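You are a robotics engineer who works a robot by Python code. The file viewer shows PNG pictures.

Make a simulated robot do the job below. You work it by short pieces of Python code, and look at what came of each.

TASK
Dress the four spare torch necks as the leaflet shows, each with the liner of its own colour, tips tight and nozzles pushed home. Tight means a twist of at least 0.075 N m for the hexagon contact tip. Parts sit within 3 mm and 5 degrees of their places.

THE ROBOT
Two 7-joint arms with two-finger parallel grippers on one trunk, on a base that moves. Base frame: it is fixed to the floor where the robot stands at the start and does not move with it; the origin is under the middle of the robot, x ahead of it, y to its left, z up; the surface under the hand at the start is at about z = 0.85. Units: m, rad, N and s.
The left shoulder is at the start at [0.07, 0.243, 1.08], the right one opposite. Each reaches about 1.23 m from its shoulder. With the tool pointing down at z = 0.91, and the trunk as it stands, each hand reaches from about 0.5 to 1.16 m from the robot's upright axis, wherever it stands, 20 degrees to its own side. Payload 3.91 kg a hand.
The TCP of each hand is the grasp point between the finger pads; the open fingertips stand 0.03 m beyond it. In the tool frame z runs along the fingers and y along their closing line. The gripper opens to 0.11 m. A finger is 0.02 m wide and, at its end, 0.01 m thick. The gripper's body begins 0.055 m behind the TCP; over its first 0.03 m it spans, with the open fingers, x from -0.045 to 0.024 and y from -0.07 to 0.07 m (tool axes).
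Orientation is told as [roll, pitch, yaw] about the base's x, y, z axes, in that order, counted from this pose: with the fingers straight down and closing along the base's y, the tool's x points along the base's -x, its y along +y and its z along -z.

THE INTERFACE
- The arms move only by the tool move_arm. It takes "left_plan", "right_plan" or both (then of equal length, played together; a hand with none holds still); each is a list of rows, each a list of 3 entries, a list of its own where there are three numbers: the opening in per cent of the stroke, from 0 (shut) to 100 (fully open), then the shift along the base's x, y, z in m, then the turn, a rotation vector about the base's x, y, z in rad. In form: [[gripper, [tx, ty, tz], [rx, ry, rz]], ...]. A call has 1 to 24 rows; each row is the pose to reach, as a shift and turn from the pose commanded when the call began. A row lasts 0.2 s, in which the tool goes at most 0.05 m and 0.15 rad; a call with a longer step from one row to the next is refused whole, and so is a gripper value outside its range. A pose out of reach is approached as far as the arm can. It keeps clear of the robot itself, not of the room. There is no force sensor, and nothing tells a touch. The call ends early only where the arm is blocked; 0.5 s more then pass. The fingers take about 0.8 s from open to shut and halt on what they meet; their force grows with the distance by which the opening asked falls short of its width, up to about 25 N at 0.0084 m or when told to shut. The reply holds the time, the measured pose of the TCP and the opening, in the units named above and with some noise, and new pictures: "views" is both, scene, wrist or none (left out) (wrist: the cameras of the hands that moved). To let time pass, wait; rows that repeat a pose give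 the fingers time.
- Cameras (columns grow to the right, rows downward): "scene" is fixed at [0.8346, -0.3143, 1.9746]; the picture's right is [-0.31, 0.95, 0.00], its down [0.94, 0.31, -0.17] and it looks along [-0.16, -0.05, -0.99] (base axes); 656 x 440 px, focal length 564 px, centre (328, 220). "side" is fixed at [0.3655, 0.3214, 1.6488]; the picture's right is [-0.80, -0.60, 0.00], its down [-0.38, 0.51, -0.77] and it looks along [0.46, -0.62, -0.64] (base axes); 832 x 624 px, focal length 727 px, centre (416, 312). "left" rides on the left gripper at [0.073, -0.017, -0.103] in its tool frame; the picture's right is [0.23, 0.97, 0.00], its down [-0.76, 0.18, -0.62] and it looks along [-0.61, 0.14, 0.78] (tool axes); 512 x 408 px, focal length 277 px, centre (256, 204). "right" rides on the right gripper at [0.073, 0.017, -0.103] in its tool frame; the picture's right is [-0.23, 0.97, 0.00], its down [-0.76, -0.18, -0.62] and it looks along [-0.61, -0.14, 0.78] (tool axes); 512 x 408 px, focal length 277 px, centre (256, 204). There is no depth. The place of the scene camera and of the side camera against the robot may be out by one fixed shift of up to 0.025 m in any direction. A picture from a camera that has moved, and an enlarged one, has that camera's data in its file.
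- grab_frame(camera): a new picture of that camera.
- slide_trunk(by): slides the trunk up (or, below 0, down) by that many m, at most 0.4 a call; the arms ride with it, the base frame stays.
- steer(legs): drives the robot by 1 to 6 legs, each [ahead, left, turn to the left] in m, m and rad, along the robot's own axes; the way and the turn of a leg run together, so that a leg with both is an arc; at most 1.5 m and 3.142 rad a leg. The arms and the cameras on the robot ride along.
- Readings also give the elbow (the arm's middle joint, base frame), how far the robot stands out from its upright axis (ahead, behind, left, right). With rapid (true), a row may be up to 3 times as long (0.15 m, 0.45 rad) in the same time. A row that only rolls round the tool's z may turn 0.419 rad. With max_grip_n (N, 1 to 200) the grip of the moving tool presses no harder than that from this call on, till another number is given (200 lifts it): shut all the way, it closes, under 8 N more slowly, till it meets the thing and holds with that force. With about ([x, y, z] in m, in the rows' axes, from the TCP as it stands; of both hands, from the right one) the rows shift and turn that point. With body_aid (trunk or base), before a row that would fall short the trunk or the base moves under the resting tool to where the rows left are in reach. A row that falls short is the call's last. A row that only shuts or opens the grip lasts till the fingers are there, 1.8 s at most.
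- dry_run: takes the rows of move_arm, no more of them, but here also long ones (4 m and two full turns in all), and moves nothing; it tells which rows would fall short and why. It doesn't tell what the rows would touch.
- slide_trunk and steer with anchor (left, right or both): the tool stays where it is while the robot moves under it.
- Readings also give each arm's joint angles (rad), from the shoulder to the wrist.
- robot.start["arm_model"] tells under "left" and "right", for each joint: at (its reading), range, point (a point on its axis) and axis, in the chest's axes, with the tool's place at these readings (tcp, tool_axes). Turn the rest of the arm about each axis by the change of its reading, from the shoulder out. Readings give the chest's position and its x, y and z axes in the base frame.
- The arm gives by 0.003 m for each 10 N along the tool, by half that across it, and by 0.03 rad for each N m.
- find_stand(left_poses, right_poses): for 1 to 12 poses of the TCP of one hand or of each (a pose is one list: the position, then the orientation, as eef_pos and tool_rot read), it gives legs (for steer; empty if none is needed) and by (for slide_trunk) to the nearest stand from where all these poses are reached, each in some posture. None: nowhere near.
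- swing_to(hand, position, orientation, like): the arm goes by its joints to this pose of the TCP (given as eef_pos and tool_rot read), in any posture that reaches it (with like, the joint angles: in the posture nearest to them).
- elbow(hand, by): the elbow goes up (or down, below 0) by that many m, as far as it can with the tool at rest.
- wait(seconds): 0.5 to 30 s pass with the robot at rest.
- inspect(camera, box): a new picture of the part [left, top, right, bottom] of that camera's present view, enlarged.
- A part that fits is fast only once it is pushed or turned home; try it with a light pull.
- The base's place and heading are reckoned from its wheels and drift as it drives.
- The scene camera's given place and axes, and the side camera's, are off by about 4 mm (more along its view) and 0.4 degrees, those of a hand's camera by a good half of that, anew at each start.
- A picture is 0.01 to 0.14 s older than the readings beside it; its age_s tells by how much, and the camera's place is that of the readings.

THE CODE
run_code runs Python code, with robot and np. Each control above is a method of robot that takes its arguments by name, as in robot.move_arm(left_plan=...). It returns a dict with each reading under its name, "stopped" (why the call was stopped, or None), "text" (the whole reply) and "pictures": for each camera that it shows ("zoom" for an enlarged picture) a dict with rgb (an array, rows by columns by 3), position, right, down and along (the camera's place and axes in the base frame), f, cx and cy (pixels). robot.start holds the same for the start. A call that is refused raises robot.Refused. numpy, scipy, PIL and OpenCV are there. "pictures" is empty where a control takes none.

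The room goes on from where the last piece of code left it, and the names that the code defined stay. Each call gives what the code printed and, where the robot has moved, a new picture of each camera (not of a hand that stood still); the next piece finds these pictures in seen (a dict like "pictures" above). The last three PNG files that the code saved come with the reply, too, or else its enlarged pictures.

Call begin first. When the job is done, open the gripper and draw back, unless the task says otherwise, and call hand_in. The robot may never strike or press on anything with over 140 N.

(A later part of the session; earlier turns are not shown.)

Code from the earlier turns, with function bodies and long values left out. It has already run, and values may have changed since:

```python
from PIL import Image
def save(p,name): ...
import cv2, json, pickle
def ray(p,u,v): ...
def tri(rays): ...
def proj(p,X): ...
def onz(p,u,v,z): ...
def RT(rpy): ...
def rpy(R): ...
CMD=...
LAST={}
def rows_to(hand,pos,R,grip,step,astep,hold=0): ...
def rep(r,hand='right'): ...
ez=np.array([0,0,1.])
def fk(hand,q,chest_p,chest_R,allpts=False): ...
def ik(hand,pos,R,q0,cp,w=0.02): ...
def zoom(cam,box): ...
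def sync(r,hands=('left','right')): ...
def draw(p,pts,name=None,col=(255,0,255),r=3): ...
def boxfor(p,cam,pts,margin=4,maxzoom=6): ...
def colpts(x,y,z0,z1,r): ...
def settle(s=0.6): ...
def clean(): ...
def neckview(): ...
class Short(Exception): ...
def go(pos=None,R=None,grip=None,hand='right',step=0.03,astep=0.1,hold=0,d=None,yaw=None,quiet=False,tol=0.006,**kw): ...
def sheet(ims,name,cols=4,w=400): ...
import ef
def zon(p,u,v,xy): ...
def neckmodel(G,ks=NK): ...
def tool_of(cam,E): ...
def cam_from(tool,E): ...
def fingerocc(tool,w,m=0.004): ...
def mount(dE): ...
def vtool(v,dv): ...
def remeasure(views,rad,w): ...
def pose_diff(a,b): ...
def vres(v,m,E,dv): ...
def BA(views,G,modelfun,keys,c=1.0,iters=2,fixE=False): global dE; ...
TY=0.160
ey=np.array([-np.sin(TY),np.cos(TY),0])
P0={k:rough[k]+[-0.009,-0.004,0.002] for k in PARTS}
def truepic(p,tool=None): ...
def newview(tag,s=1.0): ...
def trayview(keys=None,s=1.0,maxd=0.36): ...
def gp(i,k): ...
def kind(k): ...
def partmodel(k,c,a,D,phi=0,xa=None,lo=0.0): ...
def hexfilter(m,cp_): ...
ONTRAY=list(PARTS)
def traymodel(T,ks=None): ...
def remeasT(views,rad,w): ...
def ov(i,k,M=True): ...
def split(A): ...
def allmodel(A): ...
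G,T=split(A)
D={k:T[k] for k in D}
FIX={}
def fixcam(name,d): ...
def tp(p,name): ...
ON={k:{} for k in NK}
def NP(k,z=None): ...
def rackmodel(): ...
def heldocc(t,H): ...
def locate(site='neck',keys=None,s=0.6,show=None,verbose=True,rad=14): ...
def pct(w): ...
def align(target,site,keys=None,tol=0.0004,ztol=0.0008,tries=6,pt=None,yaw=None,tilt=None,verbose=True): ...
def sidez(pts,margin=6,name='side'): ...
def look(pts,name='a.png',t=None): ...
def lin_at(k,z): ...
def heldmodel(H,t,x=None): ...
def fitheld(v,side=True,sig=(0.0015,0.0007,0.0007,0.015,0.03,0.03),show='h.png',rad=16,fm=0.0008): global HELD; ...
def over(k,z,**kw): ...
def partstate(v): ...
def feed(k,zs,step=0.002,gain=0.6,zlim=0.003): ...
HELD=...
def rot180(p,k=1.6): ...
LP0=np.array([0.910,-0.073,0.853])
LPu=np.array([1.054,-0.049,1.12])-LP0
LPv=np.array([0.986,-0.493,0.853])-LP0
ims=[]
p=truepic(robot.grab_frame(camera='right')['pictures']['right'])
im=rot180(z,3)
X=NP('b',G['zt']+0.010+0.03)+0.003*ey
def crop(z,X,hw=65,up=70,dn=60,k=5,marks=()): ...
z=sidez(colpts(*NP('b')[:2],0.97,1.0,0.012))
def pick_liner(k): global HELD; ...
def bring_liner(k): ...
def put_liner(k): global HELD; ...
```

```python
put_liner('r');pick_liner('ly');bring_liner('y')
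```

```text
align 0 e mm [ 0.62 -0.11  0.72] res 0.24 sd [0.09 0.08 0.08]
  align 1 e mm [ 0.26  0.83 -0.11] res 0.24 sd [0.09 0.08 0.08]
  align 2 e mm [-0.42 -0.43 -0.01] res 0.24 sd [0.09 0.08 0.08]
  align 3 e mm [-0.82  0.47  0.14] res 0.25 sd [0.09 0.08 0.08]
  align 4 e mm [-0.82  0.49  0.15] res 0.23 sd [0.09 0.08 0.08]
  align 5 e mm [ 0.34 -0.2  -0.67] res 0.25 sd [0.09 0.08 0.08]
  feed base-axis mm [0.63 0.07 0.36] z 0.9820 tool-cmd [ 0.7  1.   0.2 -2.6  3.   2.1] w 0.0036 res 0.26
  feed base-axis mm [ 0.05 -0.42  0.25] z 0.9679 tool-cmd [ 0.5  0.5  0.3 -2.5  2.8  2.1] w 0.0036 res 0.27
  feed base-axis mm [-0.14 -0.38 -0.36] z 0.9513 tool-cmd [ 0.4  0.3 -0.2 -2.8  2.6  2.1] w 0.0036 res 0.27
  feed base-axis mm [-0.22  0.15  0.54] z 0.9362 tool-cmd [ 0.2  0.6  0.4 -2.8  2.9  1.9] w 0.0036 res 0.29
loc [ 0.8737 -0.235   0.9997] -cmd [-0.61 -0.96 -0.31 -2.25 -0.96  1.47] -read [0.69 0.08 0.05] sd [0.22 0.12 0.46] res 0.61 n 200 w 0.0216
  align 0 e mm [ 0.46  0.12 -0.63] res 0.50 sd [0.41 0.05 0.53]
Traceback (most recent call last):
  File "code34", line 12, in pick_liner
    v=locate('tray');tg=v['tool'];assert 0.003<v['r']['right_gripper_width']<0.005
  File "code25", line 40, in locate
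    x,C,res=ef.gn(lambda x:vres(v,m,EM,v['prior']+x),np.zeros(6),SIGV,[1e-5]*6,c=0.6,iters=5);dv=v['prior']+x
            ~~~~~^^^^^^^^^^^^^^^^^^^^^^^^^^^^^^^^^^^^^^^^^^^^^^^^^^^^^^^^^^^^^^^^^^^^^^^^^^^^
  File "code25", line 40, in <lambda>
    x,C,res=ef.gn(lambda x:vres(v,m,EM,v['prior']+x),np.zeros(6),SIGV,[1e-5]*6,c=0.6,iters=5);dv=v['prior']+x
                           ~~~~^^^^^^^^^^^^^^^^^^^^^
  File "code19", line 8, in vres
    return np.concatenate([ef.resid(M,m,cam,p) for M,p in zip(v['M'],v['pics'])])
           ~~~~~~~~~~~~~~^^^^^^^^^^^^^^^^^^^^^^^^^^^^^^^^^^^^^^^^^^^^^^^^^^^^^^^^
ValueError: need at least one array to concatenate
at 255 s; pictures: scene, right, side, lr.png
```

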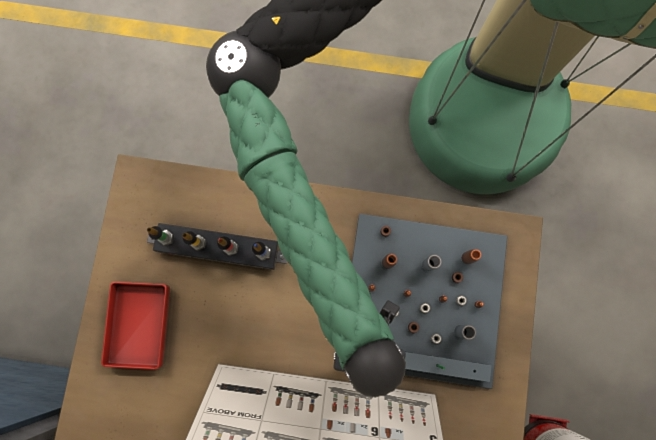

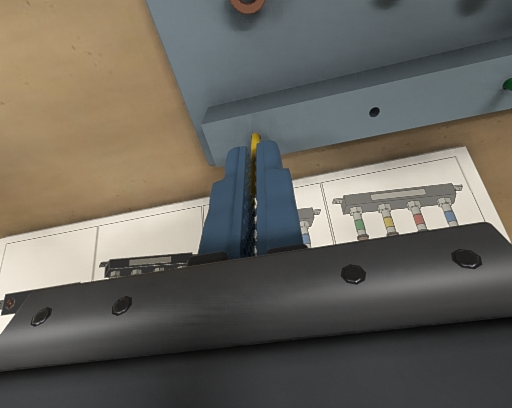

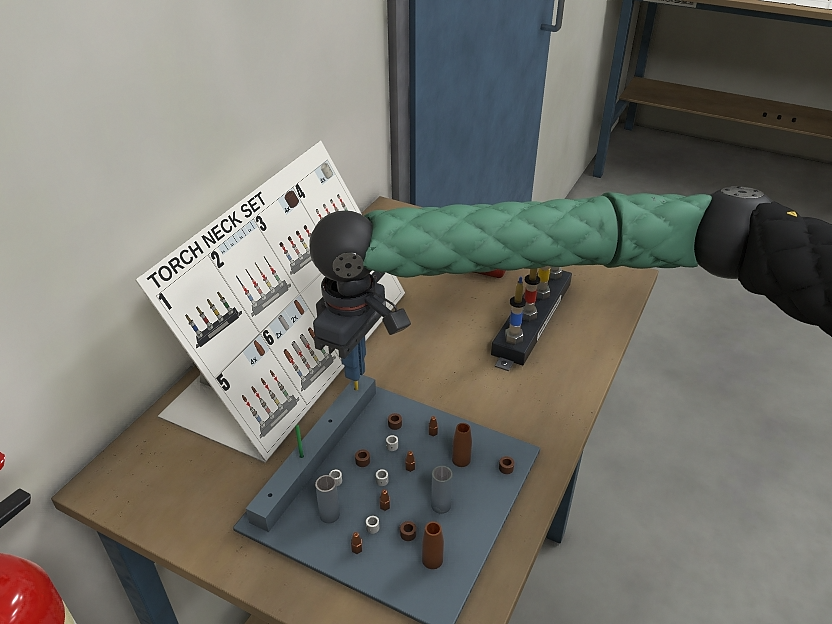

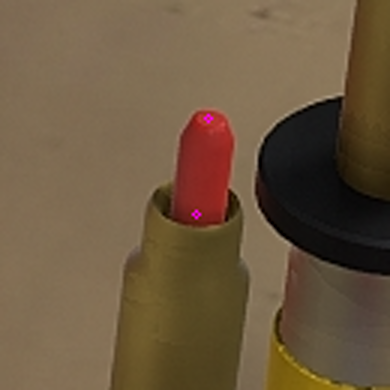

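```python
def pick_liner2(k,tg):
    global HELD
    r=settle();rep(r);assert 0.003<r['right_gripper_width']<0.005
    a_w=np.array([T['a'+k],T['b'+k],1.]);a_w/=np.linalg.norm(a_w)
    HELD=dict(k=k,c=tg[1].T@(lin_at(k,T['z0'])-tg[0]),a=tg[1].T@a_w)
    ONTRAY.remove(k)
    go(d=[0,0,0.04],step=0.008,quiet=True)
    go(d=[-0.02,0,0.135],step=0.025,quiet=True)
def pick_liner(k):
    X=lin_at(k,0.93);p=CMD['right'][0]
    go([p[0],p[1],max(p[2],1.07)],quiet=True)
    go([X[0]-0.02,X[1],1.06],yaw=TY,grip=pct(0.022),quiet=True)
    go([X[0],X[1],1.0],quiet=True)
    v=locate('tray');assert np.linalg.norm(v['tool'][0][:2]-X[:2])<0.003
    go(d=[0,0,-0.052],step=0.015,quiet=True)
    v=align(np.array([X[0],X[1],0.948]),'tray',tol=0.0005,ztol=0.0012)
    go(grip=pct(0.008),quiet=True);r=go(grip=0,hold=2,quiet=True)
    pick_liner2(k,v['tool'])
pick_liner2('ly',LAST['v']['tool']);bring_liner('y')
```

```text
t 255.5 right pos [0.8738, -0.2336, 0.9473] err mm [-0.5  0.4 -0.7] rot [-0.002, 0.002, 0.163] w 0.0037 q [1.283, 0.709, -1.33, 1.539, 1.344, -1.609, 0.637]
loc [ 0.7723 -0.602   1.0988] -cmd [ 0.02  0.23 -1.19 -2.68  1.59  1.43] -read [ 0.23 -0.13  0.25] sd [0.09 0.09 0.08] res 0.24 n 1043 w 0.0037
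held ly c [ 0.43  0.01 89.03] a [-0.0069 -0.004  -1.    ] phi 0.000 dx [-0.55 -0.29  0.06 -1.9   2.64  0.  ] sd [ 0.19  0.12  0.28  2.68  4.31 30.  ] res 0.36 [121, 139]
at 263 s; pictures: scene, right, side, h.png
```

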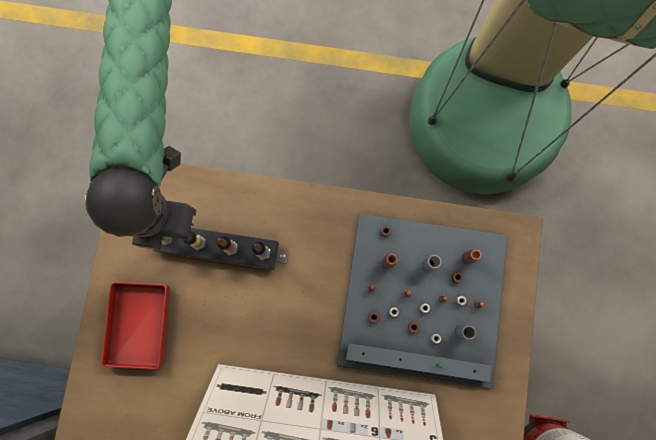

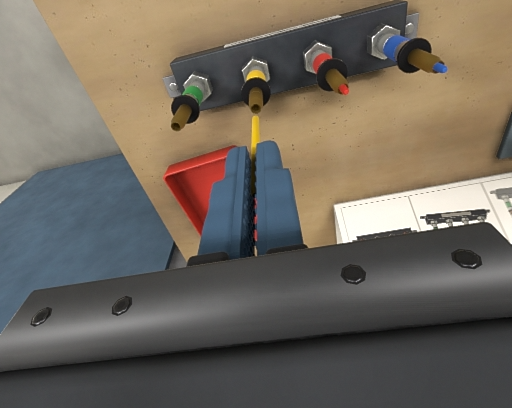

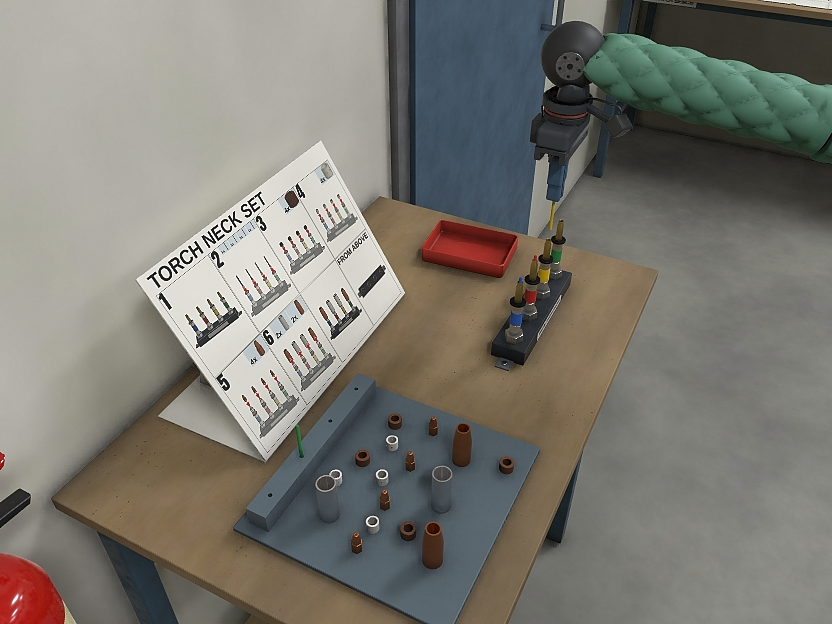

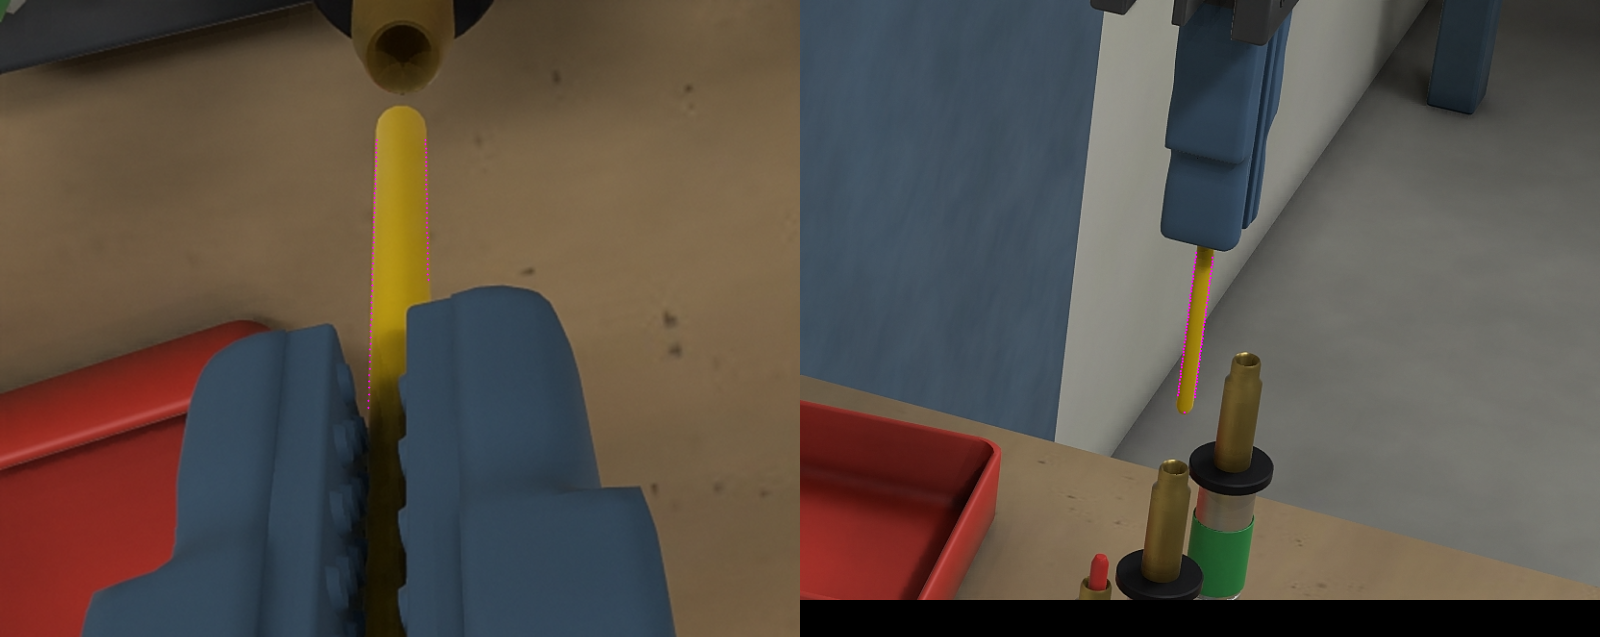

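```python
put_liner('y');pick_liner('lg');bring_liner('g');rep(LAST['r'])
```

```text
align 0 e mm [ 0.57  0.4  -0.5 ] res 0.23 sd [0.08 0.08 0.07]
  align 1 e mm [0.47 0.09 0.53] res 0.23 sd [0.08 0.08 0.07]
  align 2 e mm [ 0.39 -0.18 -0.54] res 0.23 sd [0.08 0.08 0.07]
  align 3 e mm [0.   0.39 0.41] res 0.23 sd [0.08 0.08 0.07]
  feed base-axis mm [-0.42  0.44 -0.25] z 0.9814 tool-cmd [ 0.6  1.  -0.5 -3.2  1.2  1.4] w 0.0037 res 0.23
  feed base-axis mm [-0.7  -0.13 -0.02] z 0.9676 tool-cmd [-0.   0.6 -0.3 -1.5  0.4  1.5] w 0.0037 res 0.25
  feed base-axis mm [0.04 0.35 0.04] z 0.9517 tool-cmd [ 0.5  1.2 -0.1 -4.   2.3  1.4] w 0.0037 res 0.25
  feed base-axis mm [ 0.23 -0.19 -0.09] z 0.9356 tool-cmd [ 0.7  0.8 -0.1 -2.9  1.3  1.5] w 0.0037 res 0.26
loc [ 0.8524 -0.0953  1.0011] -cmd [ 0.62  0.84  1.13 -3.22  2.35  2.18] -read [ 0.05 -0.79 -0.18] sd [0.21 0.09 0.2 ] res 0.42 n 410 w 0.0216
  align 0 e mm [ 0.86 -0.42  0.19] res 0.47 sd [0.05 0.04 0.14]
  align 1 e mm [0.96 0.33 0.67] res 0.44 sd [0.05 0.04 0.14]
  align 2 e mm [-0.19  0.67 -0.04] res 0.43 sd [0.05 0.04 0.14]
  align 3 e mm [-0.19  0.71  0.  ] res 0.42 sd [0.05 0.04 0.14]
  align 4 e mm [-0.12 -0.41  0.05] res 0.48 sd [0.05 0.04 0.14]
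t 297.0 right pos [0.8509, -0.0966, 0.948] err mm [0.1 0.4 0.5] rot [-0.003, -0.003, 0.162] w 0.0034 q [1.319, 0.553, -1.374, 1.573, 1.347, -1.627, 0.829]
loc [ 0.7827 -0.6665  1.1   ] -cmd [ 0.13 -1.12 -0.05 -1.73  4.62  1.78] -read [-0.19 -0.17  0.37] sd [0.09 0.08 0.11] res 0.26 n 979 w 0.0034
held lg c [-0.37 -0.02 89.59] a [-0.0008  0.0001 -1.    ] phi 0.000 dx [-0.13 -0.42 -0.07  1.48  8.54  0.  ] sd [ 0.17  0.11  0.24  2.44  4.08 30.  ] res 0.38 [121, 143]
t 307.1 right pos [0.7826, -0.6658, 1.0993] err mm [ 0.  -0.4 -0.7] rot [0.0, 0.005, 0.162] w 0.0034 q [1.377, 1.227, -1.206, 1.471, 1.484, -1.74, 0.065]
at 307 s; pictures: scene, right, side, ly.png, h.png
```

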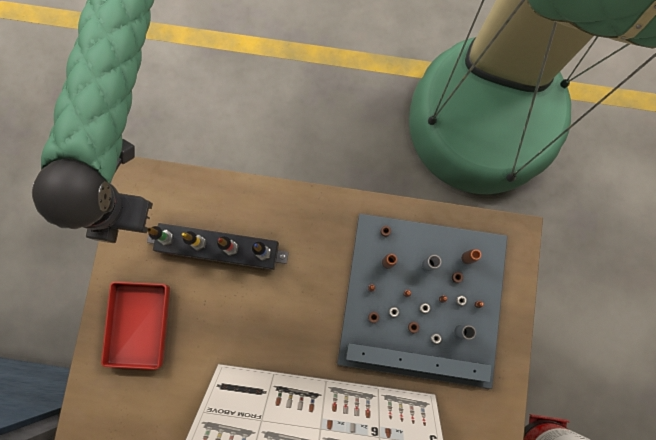

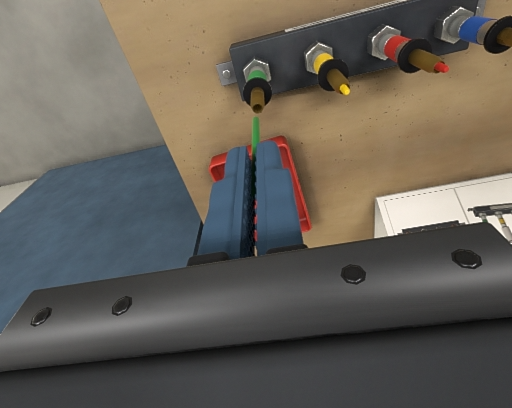

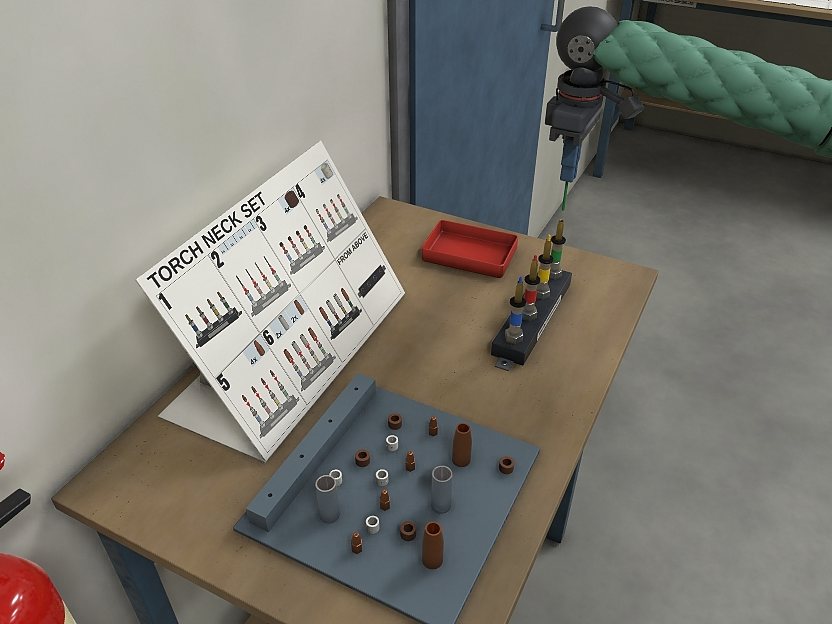

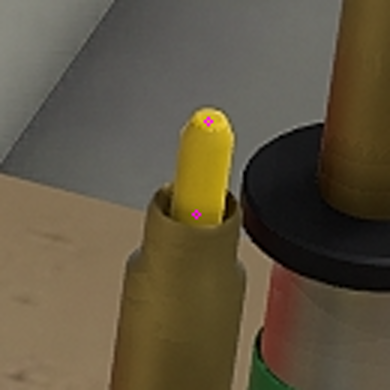

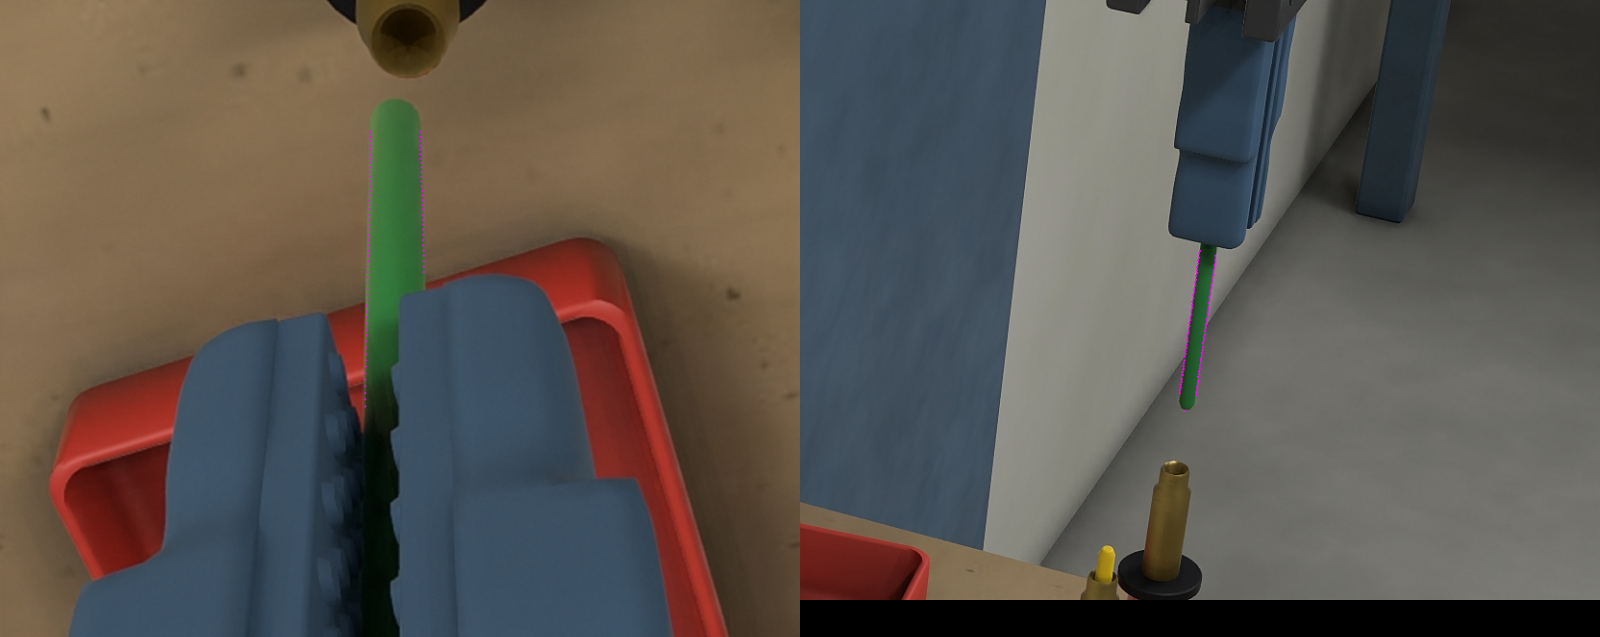

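```python
put_liner('g')
go([0.76,-0.45,1.09],quiet=True)
r=robot.elbow(hand='right',by=0.09);rep(r);print(r['right_elbow'])
PR={'i':0.010,'d':0.0082,'t':0.0072,'n':0.0127,'g':0.0125}
def clear(k,yaw,w,tipz,others):
    c=P0[k][:2];u=np.array([np.cos(yaw),np.sin(yaw)]);v_=np.array([-u[1],u[0]]);best=(1,None)
    for o in others:
        if o==k: continue
        h=P0[o][2]-tipz
        if h<-0.003: continue
        th=0.011 if h<0.014 else 0.02
        d=P0[o][:2]-c;a=abs(d@u)-0.011;b=max(abs(d@v_)-(w/2+th),0)
        dist=np.hypot(max(a,0),b)-PR[kind(o)]
        if dist<best[0]: best=(dist,o)
    return round(best[0]*1e3,1),best[1]
left=list(ONTRAY)
for grp,w in (('i',0.030),('d',0.027),('t',0.024),('n',0.038)):
    for k in [x for x in ONTRAY if x[0]==grp]:
        print(k,[clear(k,TY+dy,w,0.860,left) for dy in (-0.6,-0.3,0,0.3,0.6)])
    left=[x for x in left if x[0]!=grp]
```

```text
align 0 e mm [ 0.39  1.26 -0.2 ] res 0.25 sd [0.09 0.07 0.11]
  align 1 e mm [ 0.6  -0.03 -0.33] res 0.25 sd [0.09 0.07 0.11]
  align 2 e mm [ 0.26  0.38 -0.54] res 0.25 sd [0.09 0.07 0.11]
  align 3 e mm [ 0.23 -0.07  0.32] res 0.25 sd [0.09 0.07 0.11]
  feed base-axis mm [-0.07  0.54 -0.29] z 0.9814 tool-cmd [ 1.   1.1 -0.3 -2.5  4.7  1.7] w 0.0034 res 0.27
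  feed base-axis mm [-0.44 -0.14  0.13] z 0.9678 tool-cmd [ 0.6  0.7 -0.  -1.3  4.1  1.8] w 0.0034 res 0.26
  feed base-axis mm [-0.42  0.17  0.21] z 0.9519 tool-cmd [ 0.4  0.9  0.2 -1.6  4.4  1.8] w 0.0034 res 0.26
  feed base-axis mm [-0.59 -0.03  0.12] z 0.9358 tool-cmd [ 0.   0.9  0.2 -2.   4.2  1.8] w 0.0034 res 0.25
t 329.2 right pos [0.7594, -0.4498, 1.0907] err mm [-0.6  0.2  0.7] rot [0.002, 0.002, 0.161] w 0.016 q [1.751, 1.138, -1.73, 1.785, 1.642, -1.553, 0.48]
[0.3257, -0.7195, 1.2881]
i1 [(np.float64(19.7), 'nc1'), (np.float64(29.5), 'nc1'), (np.float64(36.3), 'nc1'), (np.float64(37.7), 'nc1'), (np.float64(33.7), 'nc1')]
i2 [(np.float64(14.9), 'd1'), (np.float64(7.7), 'd1'), (np.float64(4.0), 'd1'), (np.float64(6.0), 'd1'), (np.float64(5.4), 'd1')]
i3 [(np.float64(11.2), 'd3'), (np.float64(12.0), 'd1'), (np.float64(11.0), 'd3'), (np.float64(12.3), 'd3'), (np.float64(7.7), 'd2')]
i4 [(np.float64(10.9), 'ng1'), (np.float64(12.6), 'ng1'), (np.float64(10.9), 'ng1'), (np.float64(11.3), 'nc2'), (np.float64(1.5), 'nc2')]
d1 [(np.float64(21.7), 't1'), (np.float64(20.2), 't1'), (np.float64(20.8), 't2'), (np.float64(12.9), 't2'), (np.float64(3.8), 't2')]
d2 [(np.float64(2.6), 't2'), (np.float64(1.4), 't2'), (np.float64(4.3), 't3'), (np.float64(-2.8), 't3'), (np.float64(-1.0), 't3')]
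d3 [(np.float64(20.6), 'ng2'), (np.float64(11.2), 'ng2'), (np.float64(4.8), 'ng2'), (np.float64(5.9), 'ng2'), (np.float64(5.2), 'ng2')]
d4 [(np.float64(-0.7), 't4'), (np.float64(-7.2), 't4'), (np.float64(-6.3), 't4'), (np.float64(-6.2), 't3'), (np.float64(-0.2), 't3')]
t1 [(np.float64(31.1), 't2'), (np.float64(28.8), 't2'), (np.float64(30.6), 't2'), (np.float64(23.0), 'nc1'), (np.float64(16.3), 'nc1')]
t2 [(np.float64(24.3), 'nc1'), (np.float64(26.6), 'nc1'), (np.float64(30.6), 't1'), (np.float64(28.8), 't1'), (np.float64(26.8), 'ng1')]
t3 [(np.float64(24.5), 'ng2'), (np.float64(27.0), 'ng2'), (np.float64(30.6), 't4'), (np.float64(28.8), 't4'), (np.float64(31.0), 't4')]
t4 [(np.float64(31.1), 't3'), (np.float64(28.8), 't3'), (np.float64(30.6), 't3'), (np.float64(23.7), 'ng2'), (np.float64(17.1), 'ng2')]
nc1 [(np.float64(33.4), 'ng1'), (np.float64(27.3), 'ng1'), (np.float64(27.8), 'ng1'), (np.float64(26.9), 'ng1'), (np.float64(28.8), 'ng1')]
nc2 [(np.float64(40.0), 'ng1'), (np.float64(30.6), 'ng1'), (np.float64(26.1), 'ng1'), (np.float64(27.5), 'ng1'), (np.float64(26.0), 'ng1')]
ng1 [(np.float64(33.2), 'nc1'), (np.float64(27.1), 'nc1'), (np.float64(25.9), 'nc2'), (np.float64(26.7), 'nc1'), (np.float64(25.8), 'nc2')]
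ng2 [(np.float64(89.8), 'ng1'), (np.float64(94.2), 'ng1'), (np.float64(102.5), 'ng1'), (np.float64(113.4), 'ng1'), (np.float64(103.7), 'nc2')]
at 329 s; pictures: scene, right, side, lg.png
```

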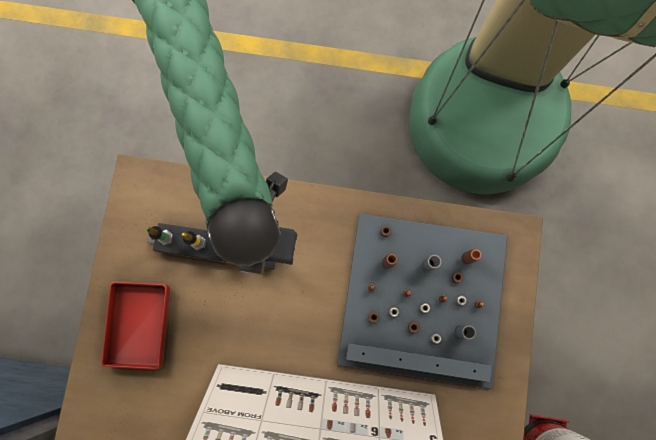

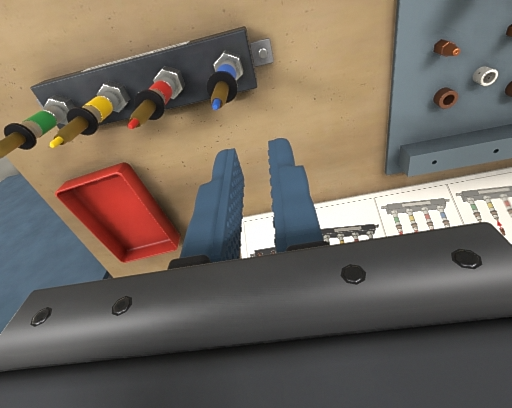

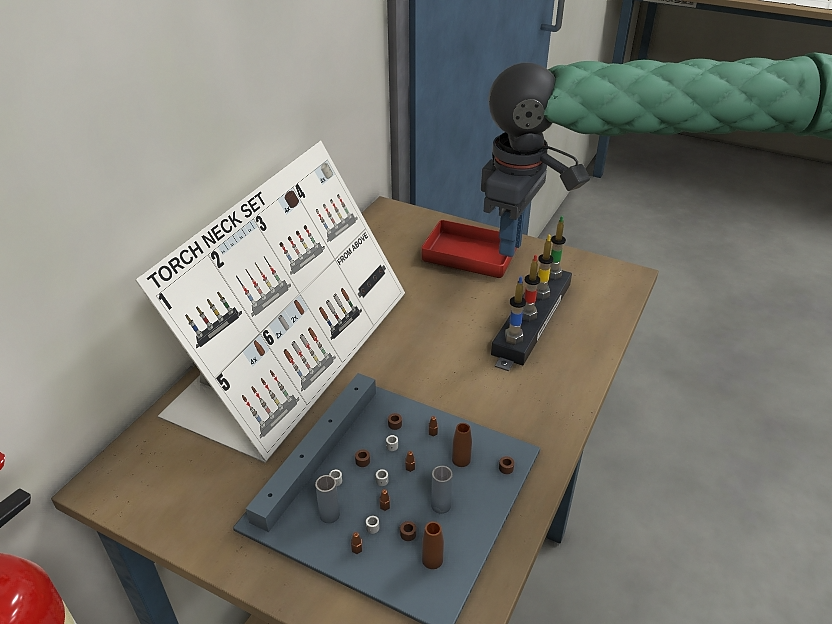

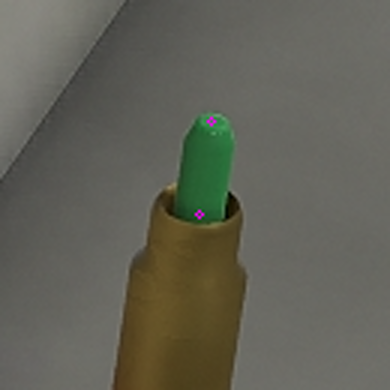

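```python
def approach(k,yaw,w,gap=0.0028):
    X=P0[k];p=CMD['right'][0]
    if np.linalg.norm(p[:2]-X[:2])>0.03:
        go([p[0],p[1],max(p[2],1.075)],quiet=True)
        go([X[0],X[1],1.05],yaw=yaw,grip=pct(w),quiet=True)
    go([X[0],X[1],0.975],yaw=yaw,grip=pct(w),quiet=True)
    v=locate('tray');e=v['tool'][0]-[X[0],X[1],0.975];assert np.linalg.norm(e)<0.004 and v['med']<0.7
    zt_=T['z0']+gap+0.03
    go([X[0]-0.5*e[0],X[1]-0.5*e[1],zt_+0.004],step=0.012,quiet=True)
    v=locate('tray');e=v['tool'][0]-[X[0],X[1],zt_+0.004];assert np.linalg.norm(e)<0.003 and v['med']<0.7
    go(d=[-0.6*e[0],-0.6*e[1],-0.004-0.6*e[2]],step=0.002,quiet=True)
    return align(np.array([X[0],X[1],zt_]),'tray',tol=0.0006,ztol=0.0008)
def grasp(k,force,wexp):
    global HELD
    v=LAST['v'];tg=v['tool']
    r=go(grip=0,hold=6,max_grip_n=force,quiet=True);r=settle();rep(r)
    assert wexp-0.004<r['right_gripper_width']<wexp+0.001
    HELD=dict(k=k,c=tg[1].T@(np.array([P0[k][0],P0[k][1],T['z0']])-tg[0]),a=tg[1].T@ez,phi=0.);HELD['c'][1]=0
    ONTRAY.remove(k)
    go(d=[0,0,0.02],step=0.005,quiet=True);go(d=[0,0,0.06],step=0.015,quiet=True)
    p=CMD['right'][0];go([p[0],p[1],1.08],quiet=True)
v=approach('i1',TY,0.032)
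look(colpts(*P0['i1'][:2],0.858,0.89,0.028),'a.png',v['tool'])
```

```text
loc [ 0.6374 -0.2592  0.9737] -cmd [ 2.31  1.44 -1.27  0.8   1.49  1.69] -read [ 0.44 -0.08  0.47] sd [0.08 0.06 0.08] res 0.34 n 689 w 0.0317
loc [ 0.634  -0.2605  0.896 ] -cmd [0.01 0.84 0.79 0.65 1.35 1.31] -read [ 0.05 -0.18  1.13] sd [0.13 0.06 0.23] res 0.52 n 147 w 0.0317
  align 0 e mm [0.02 0.79 0.37] res 0.38 sd [0.13 0.06 0.22]
  align 1 e mm [0.17 0.   0.62] res 0.38 sd [0.12 0.06 0.21]
at 338 s; pictures: scene, right, side, a.png
```

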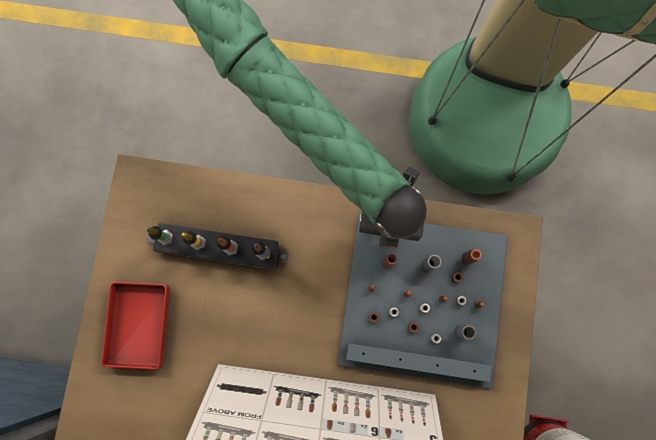

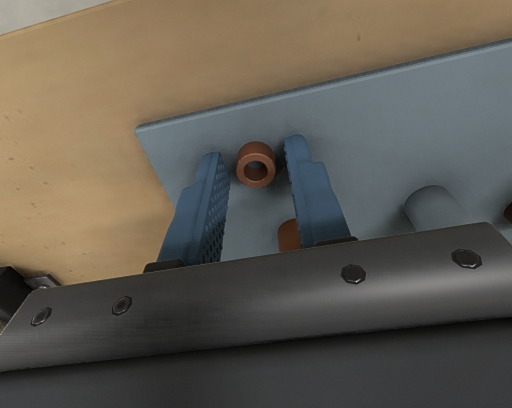

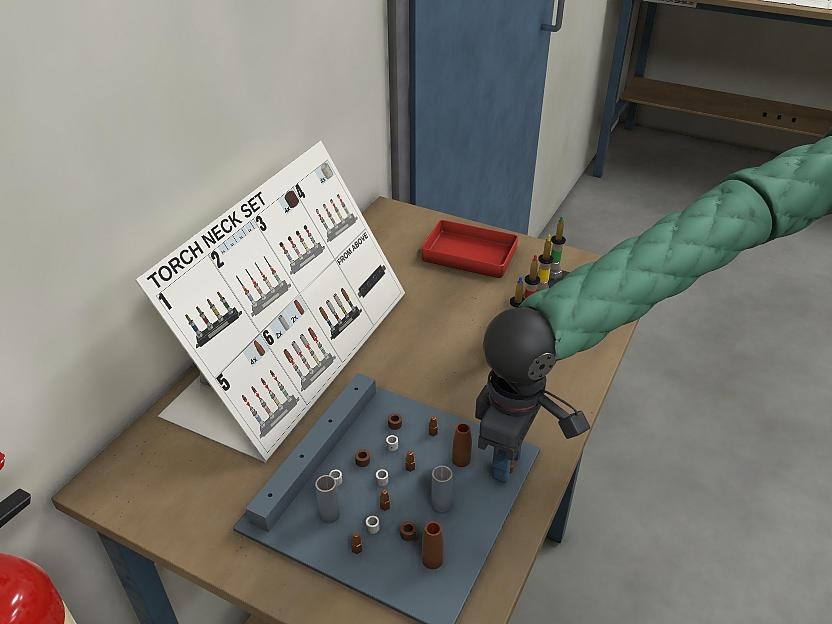

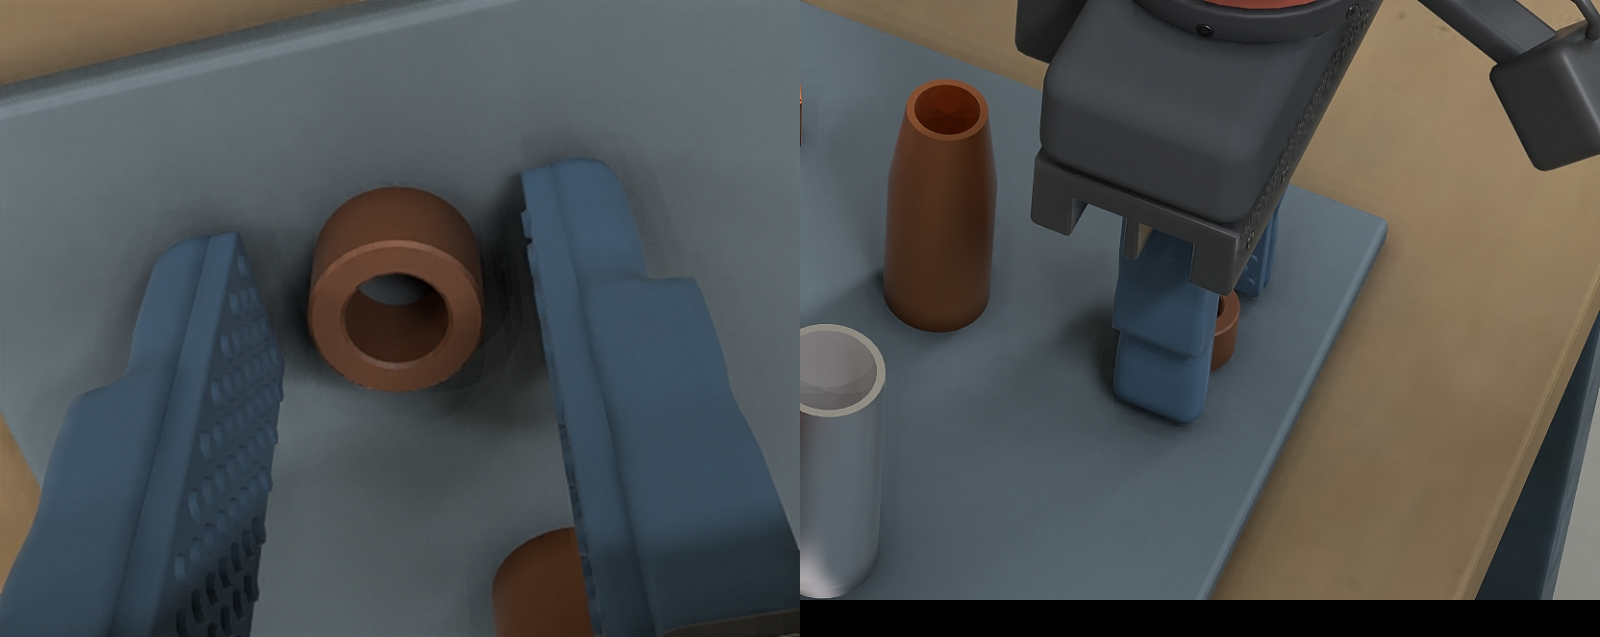

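```python
def bring(k,z,yaw=TY,**kw):
    go(NP(k,1.09),yaw=yaw,quiet=True);go(NP(k,z+HELD['c'][2]),quiet=True,step=0.015)
    v=locate();return fitheld(v,**kw)
grasp('i1',12,0.020)
bring('b',G['zt']+0.025,sig=(0.001,0.0005,0.0005,0.015,0.03,0.03))
```

```text
t 341.5 right pos [0.6343, -0.2606, 0.8892] err mm [-0.3  1.4 -1.5] rot [0.0, -0.002, 0.161] w 0.0191 q [1.466, 1.011, -1.81, 2.103, 1.342, -1.314, 0.969]
loc [ 0.7522 -0.4766  1.0476] -cmd [ 0.43 -0.61 -0.43  1.27 -0.79  1.83] -read [-1.08  0.18 -0.06] sd [0.09 0.06 0.13] res 0.36 n 1049 w 0.0191
held i1 c [-0.57 -0.09 32.6 ] a [ 0.0111  0.0037 -0.9999] phi 0.000 dx [ -0.58  -0.06  -0.82   2.12 -10.15   0.  ] sd [ 0.09  0.05  0.15  5.52  5.13 30.  ] res 0.37 [146, 37]
at 350 s; pictures: scene, right, side, h.png
```

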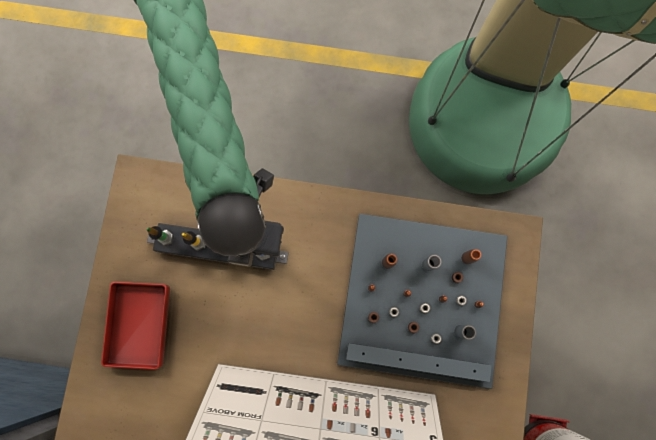

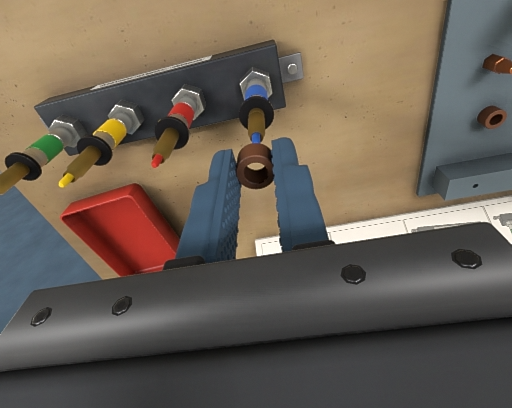

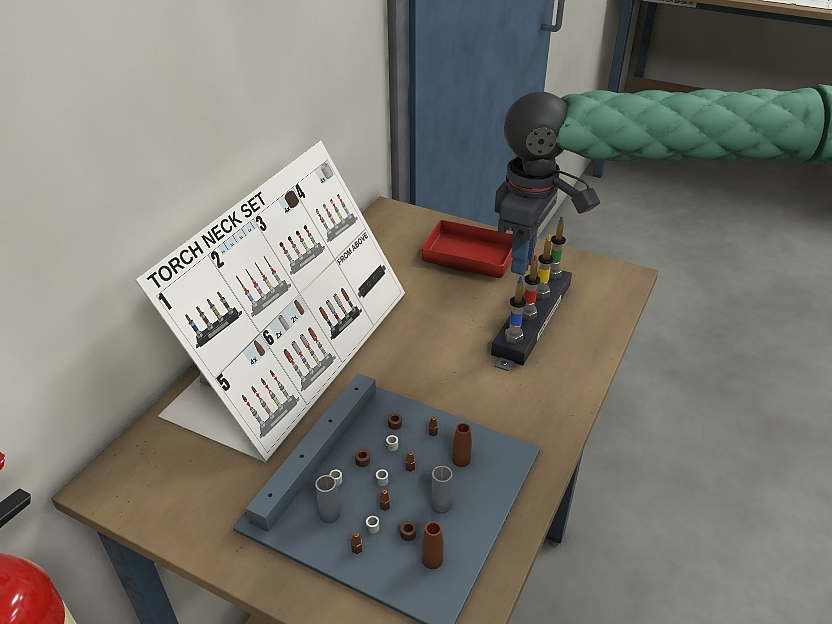

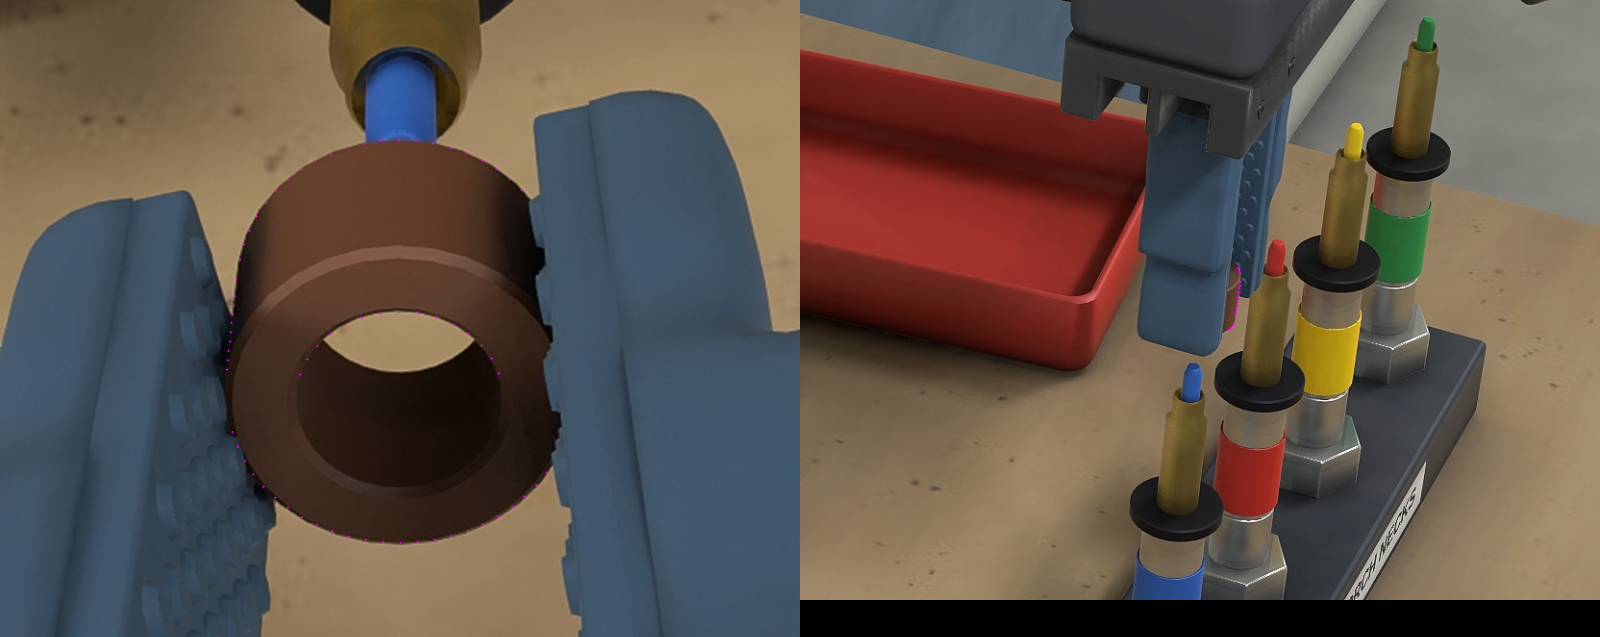

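```python
def put_ring(k,zseat,wopen):
    global HELD
    kd=kind(HELD['k'])
    v=over(k,G['zt']+0.012,ztol=0.002,tol=0.001,tries=3)
    v=over(k,G['zt']-0.001,ztol=0.001,tol=0.00035,tries=7)
    assert np.linalg.norm(v['e'][:2])<0.0009
    zs=[G['zt']-0.011]+([G['zt']-0.022] if zseat<0.96 else [])+[zseat+0.0012]
    ok=feed(k,zs,zlim=0.002)
    look(colpts(*NP(k)[:2],0.945,1.0,0.018),'a.png',LAST['v']['tool'])
    assert ok
    go(grip=pct(wopen),hold=4,quiet=True);settle(0.6);HELD=None;ON[k][kd]=dict(z=zseat)
    go(d=[0,0,0.045],quiet=True,step=0.01);p=CMD['right'][0];go([p[0],p[1],1.09],quiet=True)
    z=sidez(colpts(*NP(k)[:2],0.95,1.0,0.012));m,oc=partmodel(kd+'1',NP(k,zseat),ez,D)
    z2=dict(z);z2['rgb']=ef.overlay(z,ef.samples(m,oc,FIX['side']['cam'],z,0.003))
    Image.fromarray(np.hstack([crop(q,NP(k,0.972),hw=75,up=130,dn=110,k=3) for q in (z,z2)])).save('b.png');clean()
put_ring('b',G['zc'],0.032)
```

```text
align 0 e mm [-0.44  0.92  0.26] res 0.34 sd [0.09 0.06 0.13]
  align 1 e mm [0.58 0.56 0.68] res 0.31 sd [0.09 0.06 0.13]
  align 0 e mm [ 0.58  0.55 -0.76] res 0.32 sd [0.08 0.06 0.12]
  align 1 e mm [ 0.75 -0.14  0.6 ] res 0.33 sd [0.08 0.06 0.12]
  align 2 e mm [-0.34 -0.18 -0.05] res 0.35 sd [0.09 0.06 0.13]
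  align 3 e mm [ 0.74 -0.83 -0.07] res 0.34 sd [0.08 0.06 0.12]
  align 4 e mm [ 0.63 -0.62  0.26] res 0.33 sd [0.08 0.06 0.13]
  align 5 e mm [-0.72  0.24  0.5 ] res 0.34 sd [0.09 0.06 0.13]
  align 6 e mm [-0.91  0.55 -0.15] res 0.33 sd [0.09 0.06 0.13]
Traceback (most recent call last):
  File "code41", line 17, in <module>
    put_ring('b',G['zc'],0.032)
    ~~~~~~~~^^^^^^^^^^^^^^^^^^^
  File "code41", line 7, in put_ring
    assert np.linalg.norm(v['e'][:2])<0.0009
           ^^^^^^^^^^^^^^^^^^^^^^^^^^^^^^^^^
AssertionError
at 361 s; pictures: scene, right, side, 1111_zoom.png, 1112_zoom.png, 1113_zoom.png
```

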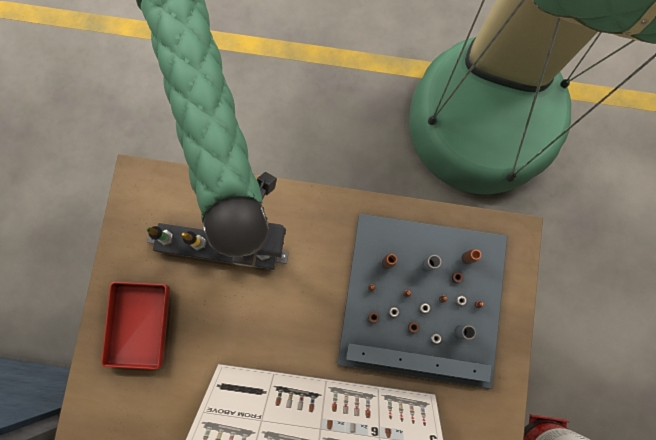

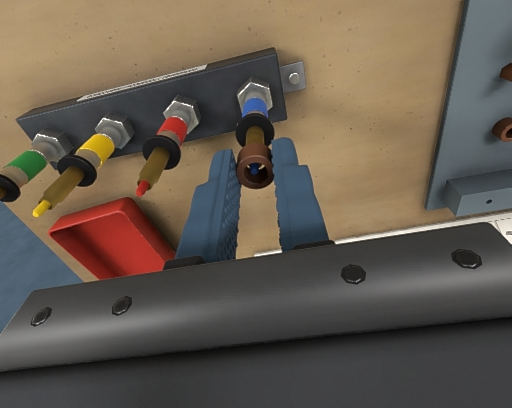

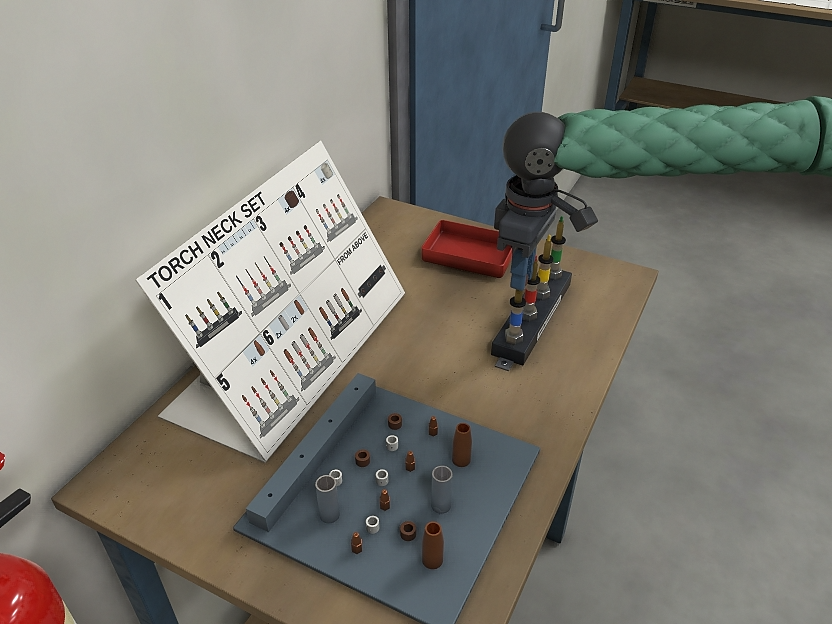

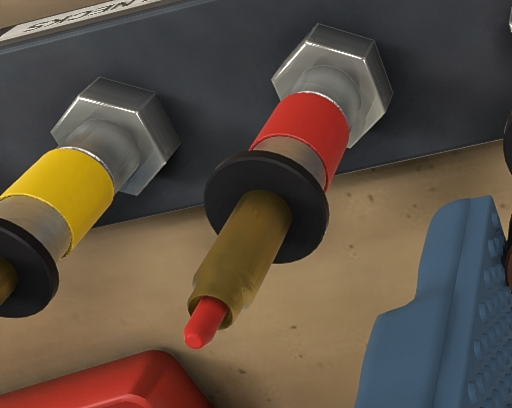

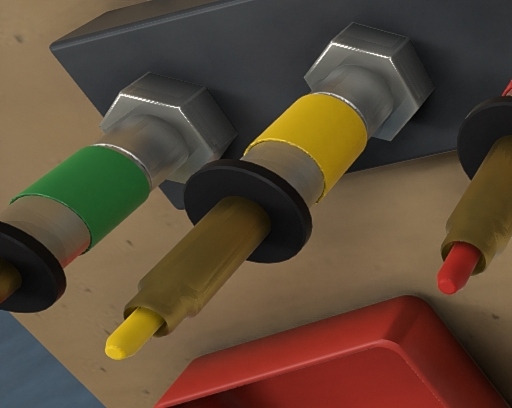

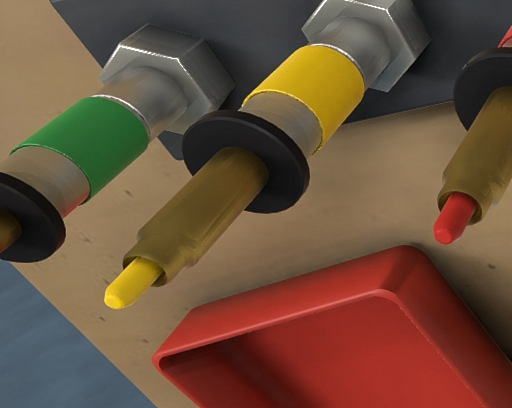

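```python
def align(target,site,keys=None,tol=0.0004,ztol=0.0008,tries=8,pt=None,verbose=True):
    pt=np.zeros(3) if pt is None else np.asarray(pt);es=[]
    for i in range(tries):
        v=locate(site,keys,verbose=False);t=v['tool'];e=t[0]+t[1]@pt-target;es.append(np.round(e*1e3,2).tolist())
        assert v['med']<0.7 and np.linalg.norm(e)<0.006,(v['med'],e)
        if (np.linalg.norm(e[:2])<tol*(1+0.06*i) and abs(e[2])<ztol) or i==tries-1: break
        g=0.55 if i==0 else 0.35
        go(d=-e*np.array([g,g,0.5 if abs(e[2])>0.0004 else 0]),quiet=True)
    if verbose: print('  align',es,'res %.2f'%v['med'],'sd',np.round(1e3*np.sqrt(np.diag(v['C']))[:3],2))
    v['e']=e
    return v
def feed(k,zs,step=0.002,gain=0.35,zlim=0.003):
    for z in zs:
        v=LAST['v'];c,a=partstate(v)
        e=c-NP(k);go(d=[-gain*e[0],-gain*e[1],z-c[2]-0.7*(CMD['right'][0][2]-v['tool'][0][2])],step=step,quiet=True)
        v=locate(verbose=False);c,a=partstate(v);dz=v['tool'][0][2]-CMD['right'][0][2]
        print('  feed base-axis mm',np.round(1e3*(c-NP(k,z)),2),'z %.4f'%c[2],'tool-cmd',np.round(1e3*pose_diff(v['tool'],CMD['right']),1),'w',v['r']['right_gripper_width'],'res %.2f'%v['med'])
        if dz>zlim: print('resisting');return False
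    return True
def put_ring(k,zseat,wopen,first=True):
    global HELD
    kd=kind(HELD['k'])
    if first: v=over(k,G['zt']+0.012,ztol=0.002,tol=0.001,tries=3)
    v=over(k,G['zt']-0.001,ztol=0.001,tol=0.0004,tries=10)
    assert np.linalg.norm(v['e'][:2])<0.0008
    zs=[G['zt']-0.011]+([G['zt']-0.022] if zseat<0.96 else [])+[zseat+0.0012]
    ok=feed(k,zs,zlim=0.002)
    look(colpts(*NP(k)[:2],0.945,1.0,0.018),'a.png',LAST['v']['tool'])
    assert ok
    go(grip=pct(wopen),hold=4,quiet=True);settle(0.6);HELD=None;ON[k][kd]=dict(z=zseat)
    go(d=[0,0,0.045],quiet=True,step=0.01);p=CMD['right'][0];go([p[0],p[1],1.09],quiet=True)
    z=sidez(colpts(*NP(k)[:2],0.95,1.0,0.012));m,oc=partmodel(kd+'1',NP(k,zseat),ez,D)
    z2=dict(z);z2['rgb']=ef.overlay(z,ef.samples(m,oc,FIX['side']['cam'],z,0.003))
    Image.fromarray(np.hstack([crop(q,NP(k,0.972),hw=75,up=130,dn=110,k=3) for q in (z,z2)])).save('b.png');clean()
put_ring('b',G['zc'],0.032,False)
```

```text
align [[0.2, 0.18, 0.17]] res 0.33 sd [0.09 0.06 0.13]
  feed base-axis mm [ 0.31 -0.5   1.11] z 0.9798 tool-cmd [ 0.6 -0.3  1.2  1.1 -1.5  2.1] w 0.0191 res 0.36
  feed base-axis mm [ 0.42 -0.46  0.08] z 0.9677 tool-cmd [ 0.8 -0.4  0.4  1.  -1.8  2. ] w 0.0191 res 0.34
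  feed base-axis mm [-0.18  0.21  0.16] z 0.9560 tool-cmd [ 0.4  0.1  0.3  0.9 -1.8  2. ] w 0.0191 res 0.36
at 373 s; pictures: scene, right, side, a.png, b.png
```

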